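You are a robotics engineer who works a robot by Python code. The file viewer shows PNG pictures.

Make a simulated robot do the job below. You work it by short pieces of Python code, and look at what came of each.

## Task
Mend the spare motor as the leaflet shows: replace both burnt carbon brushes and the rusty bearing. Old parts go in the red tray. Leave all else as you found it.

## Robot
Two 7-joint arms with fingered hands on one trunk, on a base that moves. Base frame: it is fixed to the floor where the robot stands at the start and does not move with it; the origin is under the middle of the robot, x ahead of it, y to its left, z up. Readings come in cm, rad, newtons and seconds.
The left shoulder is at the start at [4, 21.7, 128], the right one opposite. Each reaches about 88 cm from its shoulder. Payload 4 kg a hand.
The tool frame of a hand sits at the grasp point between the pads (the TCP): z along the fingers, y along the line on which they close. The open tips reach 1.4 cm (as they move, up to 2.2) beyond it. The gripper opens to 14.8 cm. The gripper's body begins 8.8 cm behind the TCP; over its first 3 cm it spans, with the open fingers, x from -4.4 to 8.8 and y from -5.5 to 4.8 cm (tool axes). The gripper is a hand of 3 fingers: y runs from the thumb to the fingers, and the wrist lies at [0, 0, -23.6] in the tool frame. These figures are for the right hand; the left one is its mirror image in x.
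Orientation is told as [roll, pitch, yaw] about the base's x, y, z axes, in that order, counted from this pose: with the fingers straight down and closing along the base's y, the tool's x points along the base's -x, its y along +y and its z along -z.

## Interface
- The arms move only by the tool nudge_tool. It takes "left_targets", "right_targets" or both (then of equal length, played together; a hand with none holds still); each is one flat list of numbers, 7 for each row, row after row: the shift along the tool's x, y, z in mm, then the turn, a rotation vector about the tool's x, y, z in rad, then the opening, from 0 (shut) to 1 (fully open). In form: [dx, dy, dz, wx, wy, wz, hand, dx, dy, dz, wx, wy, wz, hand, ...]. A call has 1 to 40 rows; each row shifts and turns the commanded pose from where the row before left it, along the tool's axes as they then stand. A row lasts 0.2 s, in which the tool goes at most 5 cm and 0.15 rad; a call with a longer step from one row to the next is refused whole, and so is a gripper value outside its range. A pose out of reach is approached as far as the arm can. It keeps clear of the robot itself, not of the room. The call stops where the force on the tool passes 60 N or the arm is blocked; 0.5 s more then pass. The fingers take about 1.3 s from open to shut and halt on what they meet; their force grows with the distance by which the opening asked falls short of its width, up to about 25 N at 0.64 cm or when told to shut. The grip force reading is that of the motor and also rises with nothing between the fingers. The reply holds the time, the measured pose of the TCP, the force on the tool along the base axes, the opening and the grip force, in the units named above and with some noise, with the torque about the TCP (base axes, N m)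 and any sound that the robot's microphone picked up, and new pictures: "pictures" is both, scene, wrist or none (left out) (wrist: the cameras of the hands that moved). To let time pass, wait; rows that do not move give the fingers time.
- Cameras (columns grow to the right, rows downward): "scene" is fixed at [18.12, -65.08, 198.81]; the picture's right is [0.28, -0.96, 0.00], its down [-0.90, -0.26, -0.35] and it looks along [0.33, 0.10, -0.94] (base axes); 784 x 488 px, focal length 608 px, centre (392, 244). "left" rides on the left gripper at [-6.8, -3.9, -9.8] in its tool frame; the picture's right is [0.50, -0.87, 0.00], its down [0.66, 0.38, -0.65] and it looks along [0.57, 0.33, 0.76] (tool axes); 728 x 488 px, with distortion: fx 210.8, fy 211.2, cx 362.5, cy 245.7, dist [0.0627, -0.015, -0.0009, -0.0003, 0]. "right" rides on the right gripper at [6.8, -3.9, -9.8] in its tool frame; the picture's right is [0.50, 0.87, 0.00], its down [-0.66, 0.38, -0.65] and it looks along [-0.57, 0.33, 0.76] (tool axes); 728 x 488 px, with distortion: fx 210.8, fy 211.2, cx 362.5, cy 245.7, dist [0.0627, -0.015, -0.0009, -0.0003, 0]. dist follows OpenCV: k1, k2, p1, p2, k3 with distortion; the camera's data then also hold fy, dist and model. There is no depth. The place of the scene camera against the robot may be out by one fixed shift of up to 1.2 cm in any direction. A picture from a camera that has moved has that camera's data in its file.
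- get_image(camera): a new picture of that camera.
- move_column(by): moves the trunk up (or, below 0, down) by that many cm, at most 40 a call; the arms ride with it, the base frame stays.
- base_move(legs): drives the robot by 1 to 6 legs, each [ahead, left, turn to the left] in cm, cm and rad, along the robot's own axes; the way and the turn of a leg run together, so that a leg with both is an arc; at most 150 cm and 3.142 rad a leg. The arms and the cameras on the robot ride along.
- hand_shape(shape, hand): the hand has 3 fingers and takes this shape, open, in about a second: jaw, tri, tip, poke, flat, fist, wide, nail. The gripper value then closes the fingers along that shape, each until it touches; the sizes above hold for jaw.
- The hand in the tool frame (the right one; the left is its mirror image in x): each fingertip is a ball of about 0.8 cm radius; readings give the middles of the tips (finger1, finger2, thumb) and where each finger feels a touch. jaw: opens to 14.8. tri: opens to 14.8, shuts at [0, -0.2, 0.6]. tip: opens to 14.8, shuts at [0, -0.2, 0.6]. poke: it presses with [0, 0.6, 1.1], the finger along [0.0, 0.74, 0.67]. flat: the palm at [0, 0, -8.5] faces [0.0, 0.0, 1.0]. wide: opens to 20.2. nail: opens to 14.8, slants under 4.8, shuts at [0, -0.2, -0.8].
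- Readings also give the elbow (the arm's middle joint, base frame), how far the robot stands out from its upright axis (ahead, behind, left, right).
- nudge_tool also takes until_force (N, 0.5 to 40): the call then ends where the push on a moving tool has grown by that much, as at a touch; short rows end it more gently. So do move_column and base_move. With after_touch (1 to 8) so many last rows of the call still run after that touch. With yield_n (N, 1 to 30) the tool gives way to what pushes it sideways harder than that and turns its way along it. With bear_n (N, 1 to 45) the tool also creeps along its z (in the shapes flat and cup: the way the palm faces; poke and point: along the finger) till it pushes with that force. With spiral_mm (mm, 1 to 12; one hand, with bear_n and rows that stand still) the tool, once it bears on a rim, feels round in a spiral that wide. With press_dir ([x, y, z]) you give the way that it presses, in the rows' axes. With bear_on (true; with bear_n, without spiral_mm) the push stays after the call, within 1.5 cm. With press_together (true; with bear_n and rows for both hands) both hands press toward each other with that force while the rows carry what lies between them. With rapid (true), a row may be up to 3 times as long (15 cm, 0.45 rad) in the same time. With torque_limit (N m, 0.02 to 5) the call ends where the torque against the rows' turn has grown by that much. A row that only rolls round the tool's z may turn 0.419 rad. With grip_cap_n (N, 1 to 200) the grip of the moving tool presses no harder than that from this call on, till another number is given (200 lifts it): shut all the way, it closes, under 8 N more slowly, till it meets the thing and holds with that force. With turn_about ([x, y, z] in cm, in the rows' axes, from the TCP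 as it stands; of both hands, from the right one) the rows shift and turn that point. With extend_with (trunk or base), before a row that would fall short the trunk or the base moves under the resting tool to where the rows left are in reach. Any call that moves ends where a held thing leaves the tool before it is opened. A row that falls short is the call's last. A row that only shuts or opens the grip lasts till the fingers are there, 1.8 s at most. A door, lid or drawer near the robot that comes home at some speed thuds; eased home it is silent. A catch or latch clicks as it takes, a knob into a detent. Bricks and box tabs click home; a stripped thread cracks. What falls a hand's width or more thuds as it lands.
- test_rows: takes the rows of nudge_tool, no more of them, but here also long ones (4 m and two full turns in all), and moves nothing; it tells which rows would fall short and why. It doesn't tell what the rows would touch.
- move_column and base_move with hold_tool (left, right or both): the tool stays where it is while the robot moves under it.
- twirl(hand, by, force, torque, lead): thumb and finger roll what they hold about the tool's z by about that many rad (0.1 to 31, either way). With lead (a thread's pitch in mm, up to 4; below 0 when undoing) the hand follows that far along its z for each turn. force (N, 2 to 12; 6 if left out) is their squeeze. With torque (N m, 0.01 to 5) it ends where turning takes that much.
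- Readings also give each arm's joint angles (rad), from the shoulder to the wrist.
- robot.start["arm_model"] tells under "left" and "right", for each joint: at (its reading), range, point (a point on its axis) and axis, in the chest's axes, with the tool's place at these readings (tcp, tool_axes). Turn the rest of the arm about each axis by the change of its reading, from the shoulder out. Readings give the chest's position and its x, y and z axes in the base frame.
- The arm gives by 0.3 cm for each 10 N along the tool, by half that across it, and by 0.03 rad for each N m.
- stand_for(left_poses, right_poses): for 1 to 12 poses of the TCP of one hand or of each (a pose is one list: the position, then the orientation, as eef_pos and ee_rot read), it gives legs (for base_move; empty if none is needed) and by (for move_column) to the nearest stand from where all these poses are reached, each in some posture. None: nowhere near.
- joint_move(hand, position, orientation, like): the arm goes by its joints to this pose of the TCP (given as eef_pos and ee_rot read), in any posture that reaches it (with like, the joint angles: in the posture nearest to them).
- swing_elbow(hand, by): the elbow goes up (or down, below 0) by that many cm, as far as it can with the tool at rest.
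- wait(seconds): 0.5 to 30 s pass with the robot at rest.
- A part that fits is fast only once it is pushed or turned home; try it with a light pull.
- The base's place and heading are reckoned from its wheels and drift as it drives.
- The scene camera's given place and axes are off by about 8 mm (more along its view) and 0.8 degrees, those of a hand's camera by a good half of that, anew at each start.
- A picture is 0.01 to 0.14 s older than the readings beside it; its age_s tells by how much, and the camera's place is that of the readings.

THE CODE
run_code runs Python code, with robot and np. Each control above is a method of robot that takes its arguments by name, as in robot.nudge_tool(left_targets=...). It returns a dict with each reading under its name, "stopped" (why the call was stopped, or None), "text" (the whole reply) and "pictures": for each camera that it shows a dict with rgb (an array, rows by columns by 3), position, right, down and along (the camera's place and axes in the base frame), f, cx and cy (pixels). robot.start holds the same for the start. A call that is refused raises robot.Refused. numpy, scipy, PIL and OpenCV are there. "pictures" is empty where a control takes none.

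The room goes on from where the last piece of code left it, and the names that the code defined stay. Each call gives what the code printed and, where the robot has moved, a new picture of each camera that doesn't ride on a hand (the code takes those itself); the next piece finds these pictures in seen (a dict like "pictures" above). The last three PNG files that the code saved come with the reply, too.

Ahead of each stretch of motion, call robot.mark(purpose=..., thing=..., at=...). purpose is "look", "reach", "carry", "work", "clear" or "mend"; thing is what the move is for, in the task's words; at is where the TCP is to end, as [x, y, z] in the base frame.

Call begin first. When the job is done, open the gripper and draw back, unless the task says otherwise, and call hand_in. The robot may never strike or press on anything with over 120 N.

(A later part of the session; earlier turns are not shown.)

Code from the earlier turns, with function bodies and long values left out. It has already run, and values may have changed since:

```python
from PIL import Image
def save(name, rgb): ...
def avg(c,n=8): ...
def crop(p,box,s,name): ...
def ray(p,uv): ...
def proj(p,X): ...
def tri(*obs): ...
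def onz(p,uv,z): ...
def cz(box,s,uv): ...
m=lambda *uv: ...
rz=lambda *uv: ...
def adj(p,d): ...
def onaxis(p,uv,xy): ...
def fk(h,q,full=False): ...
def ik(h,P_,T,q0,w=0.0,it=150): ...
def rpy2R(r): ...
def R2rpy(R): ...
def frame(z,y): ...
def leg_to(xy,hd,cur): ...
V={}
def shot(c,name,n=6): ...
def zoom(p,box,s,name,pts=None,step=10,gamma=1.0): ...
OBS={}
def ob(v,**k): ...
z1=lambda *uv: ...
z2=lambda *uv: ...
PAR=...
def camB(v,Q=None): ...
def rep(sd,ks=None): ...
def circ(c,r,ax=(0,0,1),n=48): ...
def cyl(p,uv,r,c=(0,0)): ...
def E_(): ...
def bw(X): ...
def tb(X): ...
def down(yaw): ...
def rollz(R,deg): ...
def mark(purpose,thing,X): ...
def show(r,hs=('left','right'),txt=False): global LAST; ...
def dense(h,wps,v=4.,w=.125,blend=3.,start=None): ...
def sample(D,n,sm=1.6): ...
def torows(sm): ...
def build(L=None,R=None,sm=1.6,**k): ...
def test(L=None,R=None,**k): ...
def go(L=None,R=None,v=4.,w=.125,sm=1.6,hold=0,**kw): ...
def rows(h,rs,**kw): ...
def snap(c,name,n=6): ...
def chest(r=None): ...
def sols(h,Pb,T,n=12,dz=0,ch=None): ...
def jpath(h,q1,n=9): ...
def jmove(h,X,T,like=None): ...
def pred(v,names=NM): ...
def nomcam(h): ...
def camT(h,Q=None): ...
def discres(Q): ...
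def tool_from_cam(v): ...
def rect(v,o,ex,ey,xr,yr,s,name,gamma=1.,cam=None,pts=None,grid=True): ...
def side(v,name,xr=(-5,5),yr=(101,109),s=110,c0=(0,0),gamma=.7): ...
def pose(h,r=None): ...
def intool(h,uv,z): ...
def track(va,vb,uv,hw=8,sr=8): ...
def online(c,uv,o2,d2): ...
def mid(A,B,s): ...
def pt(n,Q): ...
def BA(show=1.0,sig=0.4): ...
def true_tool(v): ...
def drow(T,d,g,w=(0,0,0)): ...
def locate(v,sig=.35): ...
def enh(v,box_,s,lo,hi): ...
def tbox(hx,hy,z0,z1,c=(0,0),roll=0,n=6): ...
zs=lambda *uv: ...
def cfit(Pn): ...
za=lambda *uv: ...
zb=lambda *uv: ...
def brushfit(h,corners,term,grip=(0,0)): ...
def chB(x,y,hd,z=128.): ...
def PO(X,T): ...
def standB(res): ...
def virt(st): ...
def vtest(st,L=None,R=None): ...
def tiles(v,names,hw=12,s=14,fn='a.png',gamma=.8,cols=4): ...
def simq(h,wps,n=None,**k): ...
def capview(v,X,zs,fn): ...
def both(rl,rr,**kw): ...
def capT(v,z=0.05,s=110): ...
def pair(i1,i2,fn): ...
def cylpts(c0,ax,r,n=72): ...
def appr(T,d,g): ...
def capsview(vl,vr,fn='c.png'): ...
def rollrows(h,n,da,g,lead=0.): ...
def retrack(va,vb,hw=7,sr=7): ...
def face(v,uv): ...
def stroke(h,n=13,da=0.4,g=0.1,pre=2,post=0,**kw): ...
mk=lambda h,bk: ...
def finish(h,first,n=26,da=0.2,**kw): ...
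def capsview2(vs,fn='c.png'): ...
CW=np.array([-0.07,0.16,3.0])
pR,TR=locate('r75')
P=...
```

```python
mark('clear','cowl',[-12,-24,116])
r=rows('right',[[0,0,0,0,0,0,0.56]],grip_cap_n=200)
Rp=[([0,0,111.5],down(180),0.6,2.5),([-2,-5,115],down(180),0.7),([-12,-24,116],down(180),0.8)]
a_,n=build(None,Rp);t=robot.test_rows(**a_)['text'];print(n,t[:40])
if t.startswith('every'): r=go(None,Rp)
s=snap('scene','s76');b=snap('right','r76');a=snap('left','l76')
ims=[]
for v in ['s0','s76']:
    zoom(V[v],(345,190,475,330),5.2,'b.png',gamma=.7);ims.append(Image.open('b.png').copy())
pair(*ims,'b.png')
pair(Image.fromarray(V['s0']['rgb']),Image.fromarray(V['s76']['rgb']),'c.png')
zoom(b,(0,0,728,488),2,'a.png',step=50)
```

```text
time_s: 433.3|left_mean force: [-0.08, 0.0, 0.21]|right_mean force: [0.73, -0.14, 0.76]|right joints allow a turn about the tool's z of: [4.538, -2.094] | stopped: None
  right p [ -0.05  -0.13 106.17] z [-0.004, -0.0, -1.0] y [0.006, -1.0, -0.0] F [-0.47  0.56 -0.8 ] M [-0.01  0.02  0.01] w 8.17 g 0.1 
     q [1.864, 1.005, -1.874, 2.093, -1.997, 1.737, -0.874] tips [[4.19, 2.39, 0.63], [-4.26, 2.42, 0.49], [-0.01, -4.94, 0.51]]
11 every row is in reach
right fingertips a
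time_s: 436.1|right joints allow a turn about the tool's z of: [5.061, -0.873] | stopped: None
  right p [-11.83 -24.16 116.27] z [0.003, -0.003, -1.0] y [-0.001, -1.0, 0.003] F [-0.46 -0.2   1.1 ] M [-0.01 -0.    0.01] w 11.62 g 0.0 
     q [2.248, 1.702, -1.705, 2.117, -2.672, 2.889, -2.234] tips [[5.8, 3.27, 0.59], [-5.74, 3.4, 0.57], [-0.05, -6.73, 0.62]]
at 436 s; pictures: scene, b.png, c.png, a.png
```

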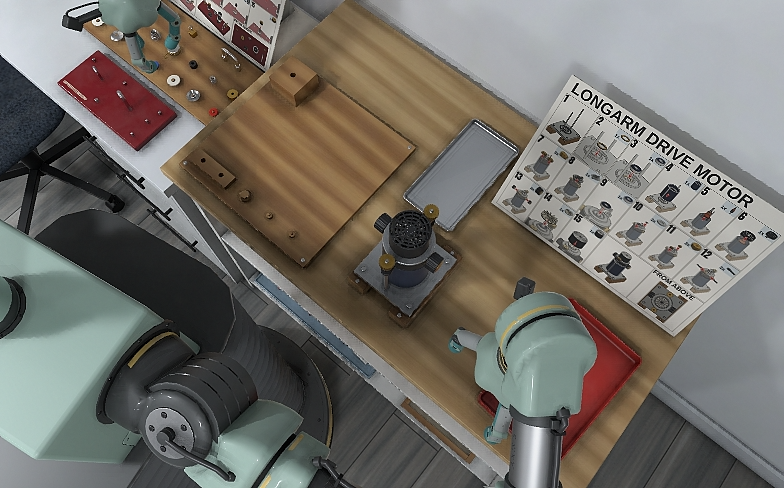

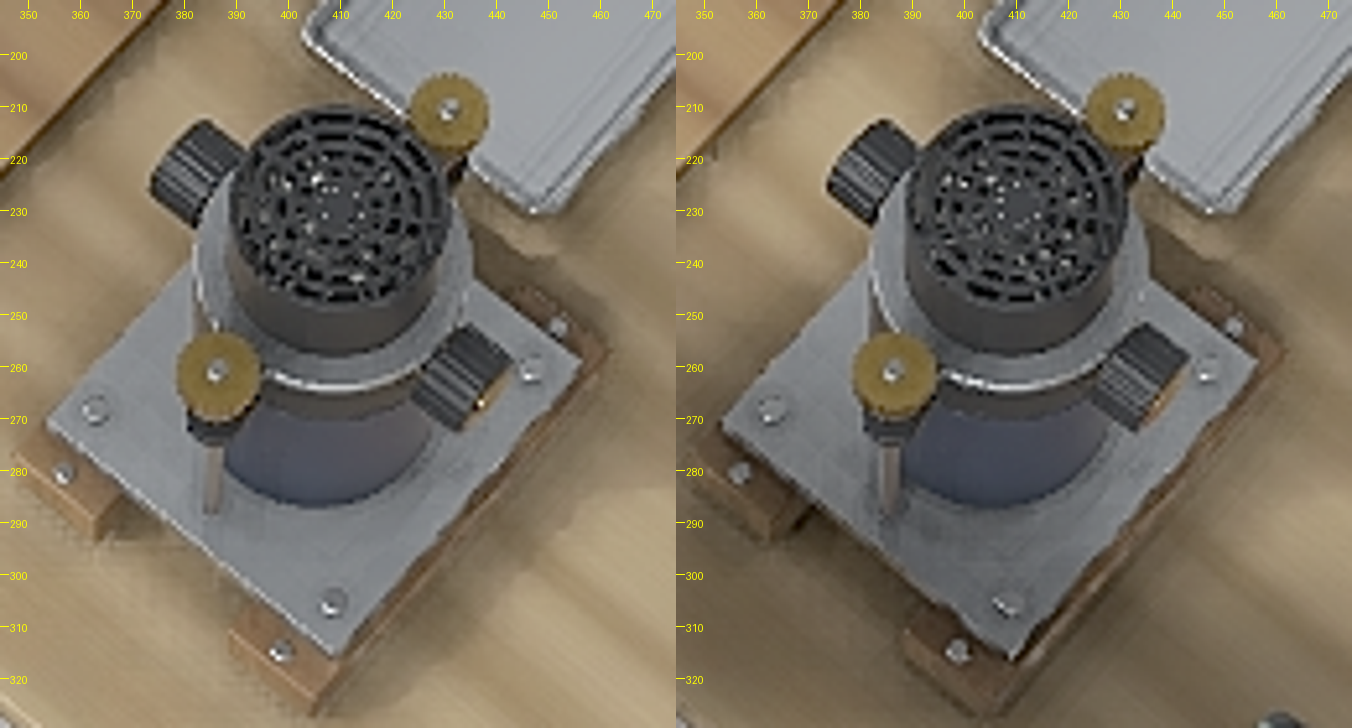

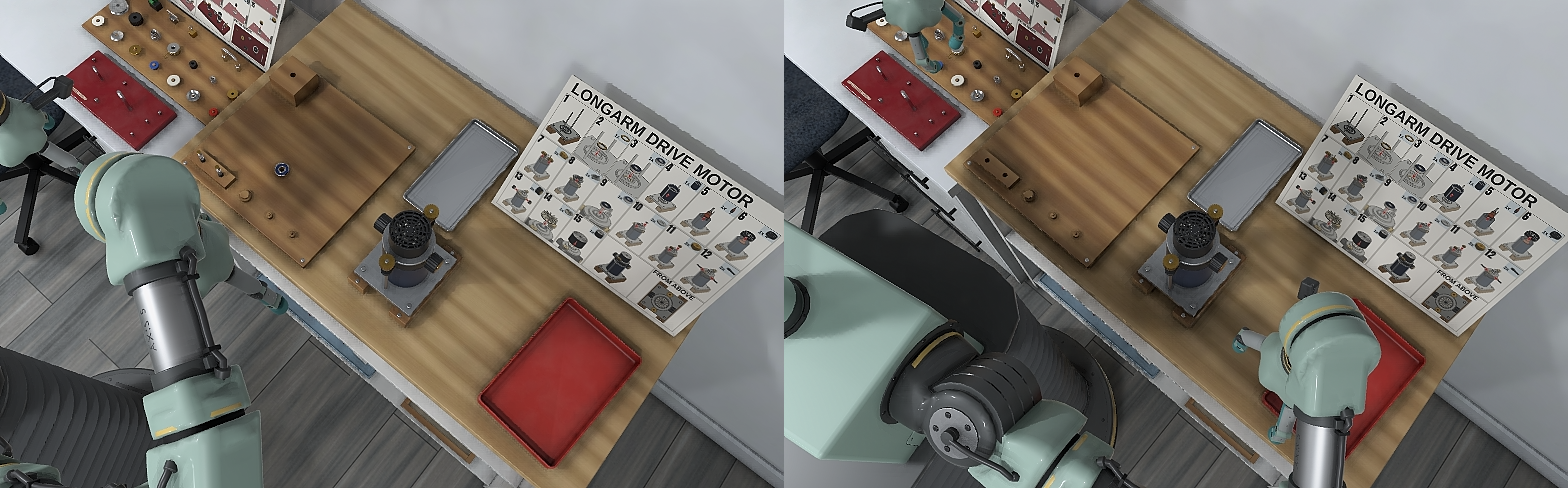

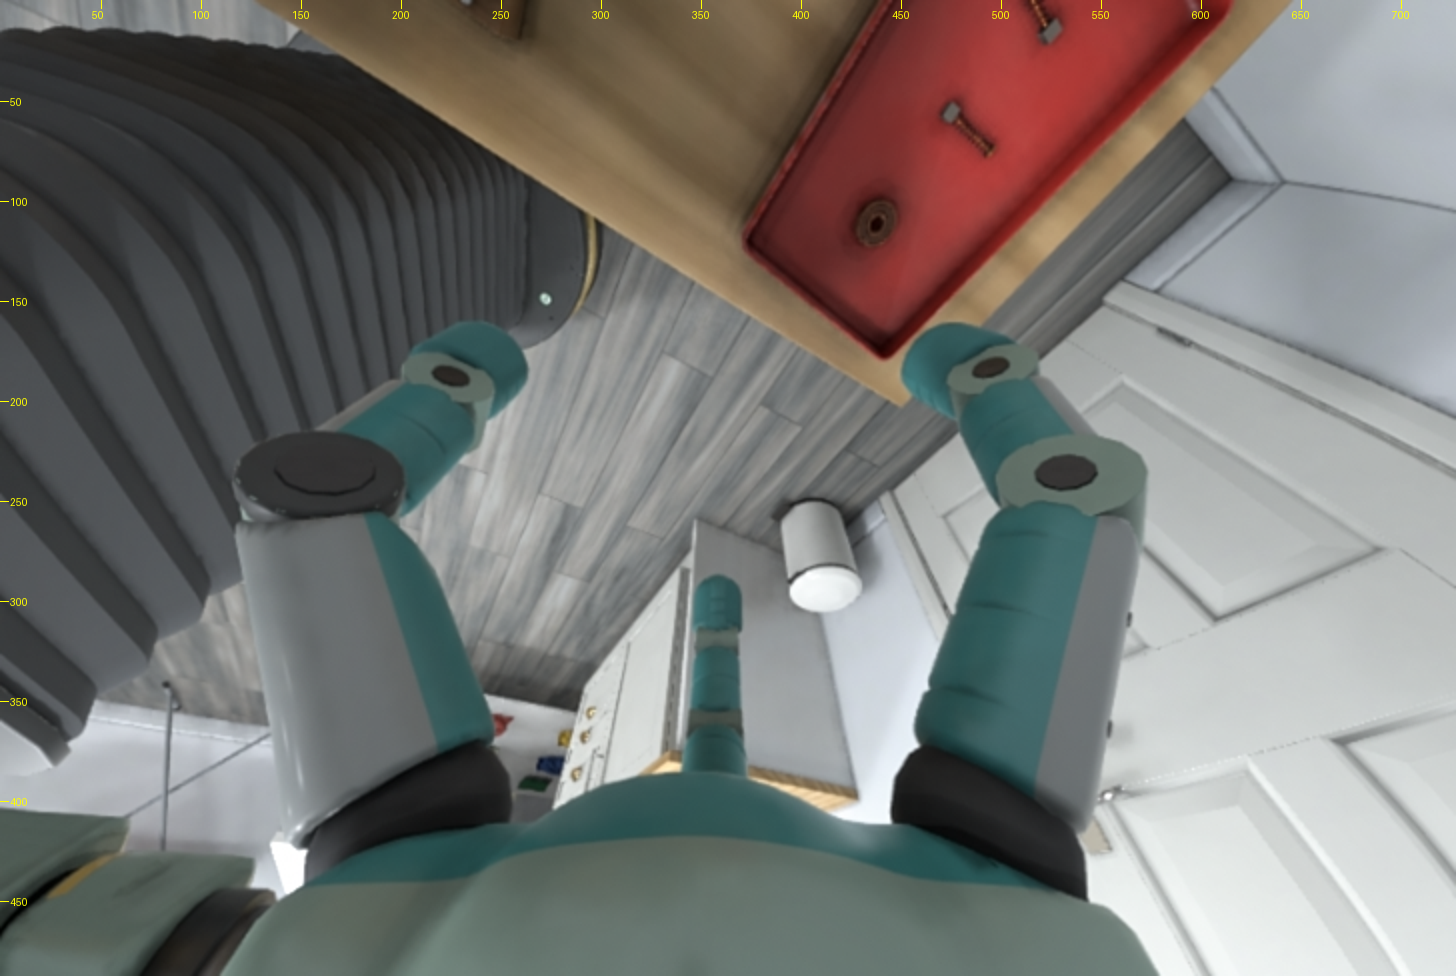

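Request:
hand_in()

```text
Handed in.
```

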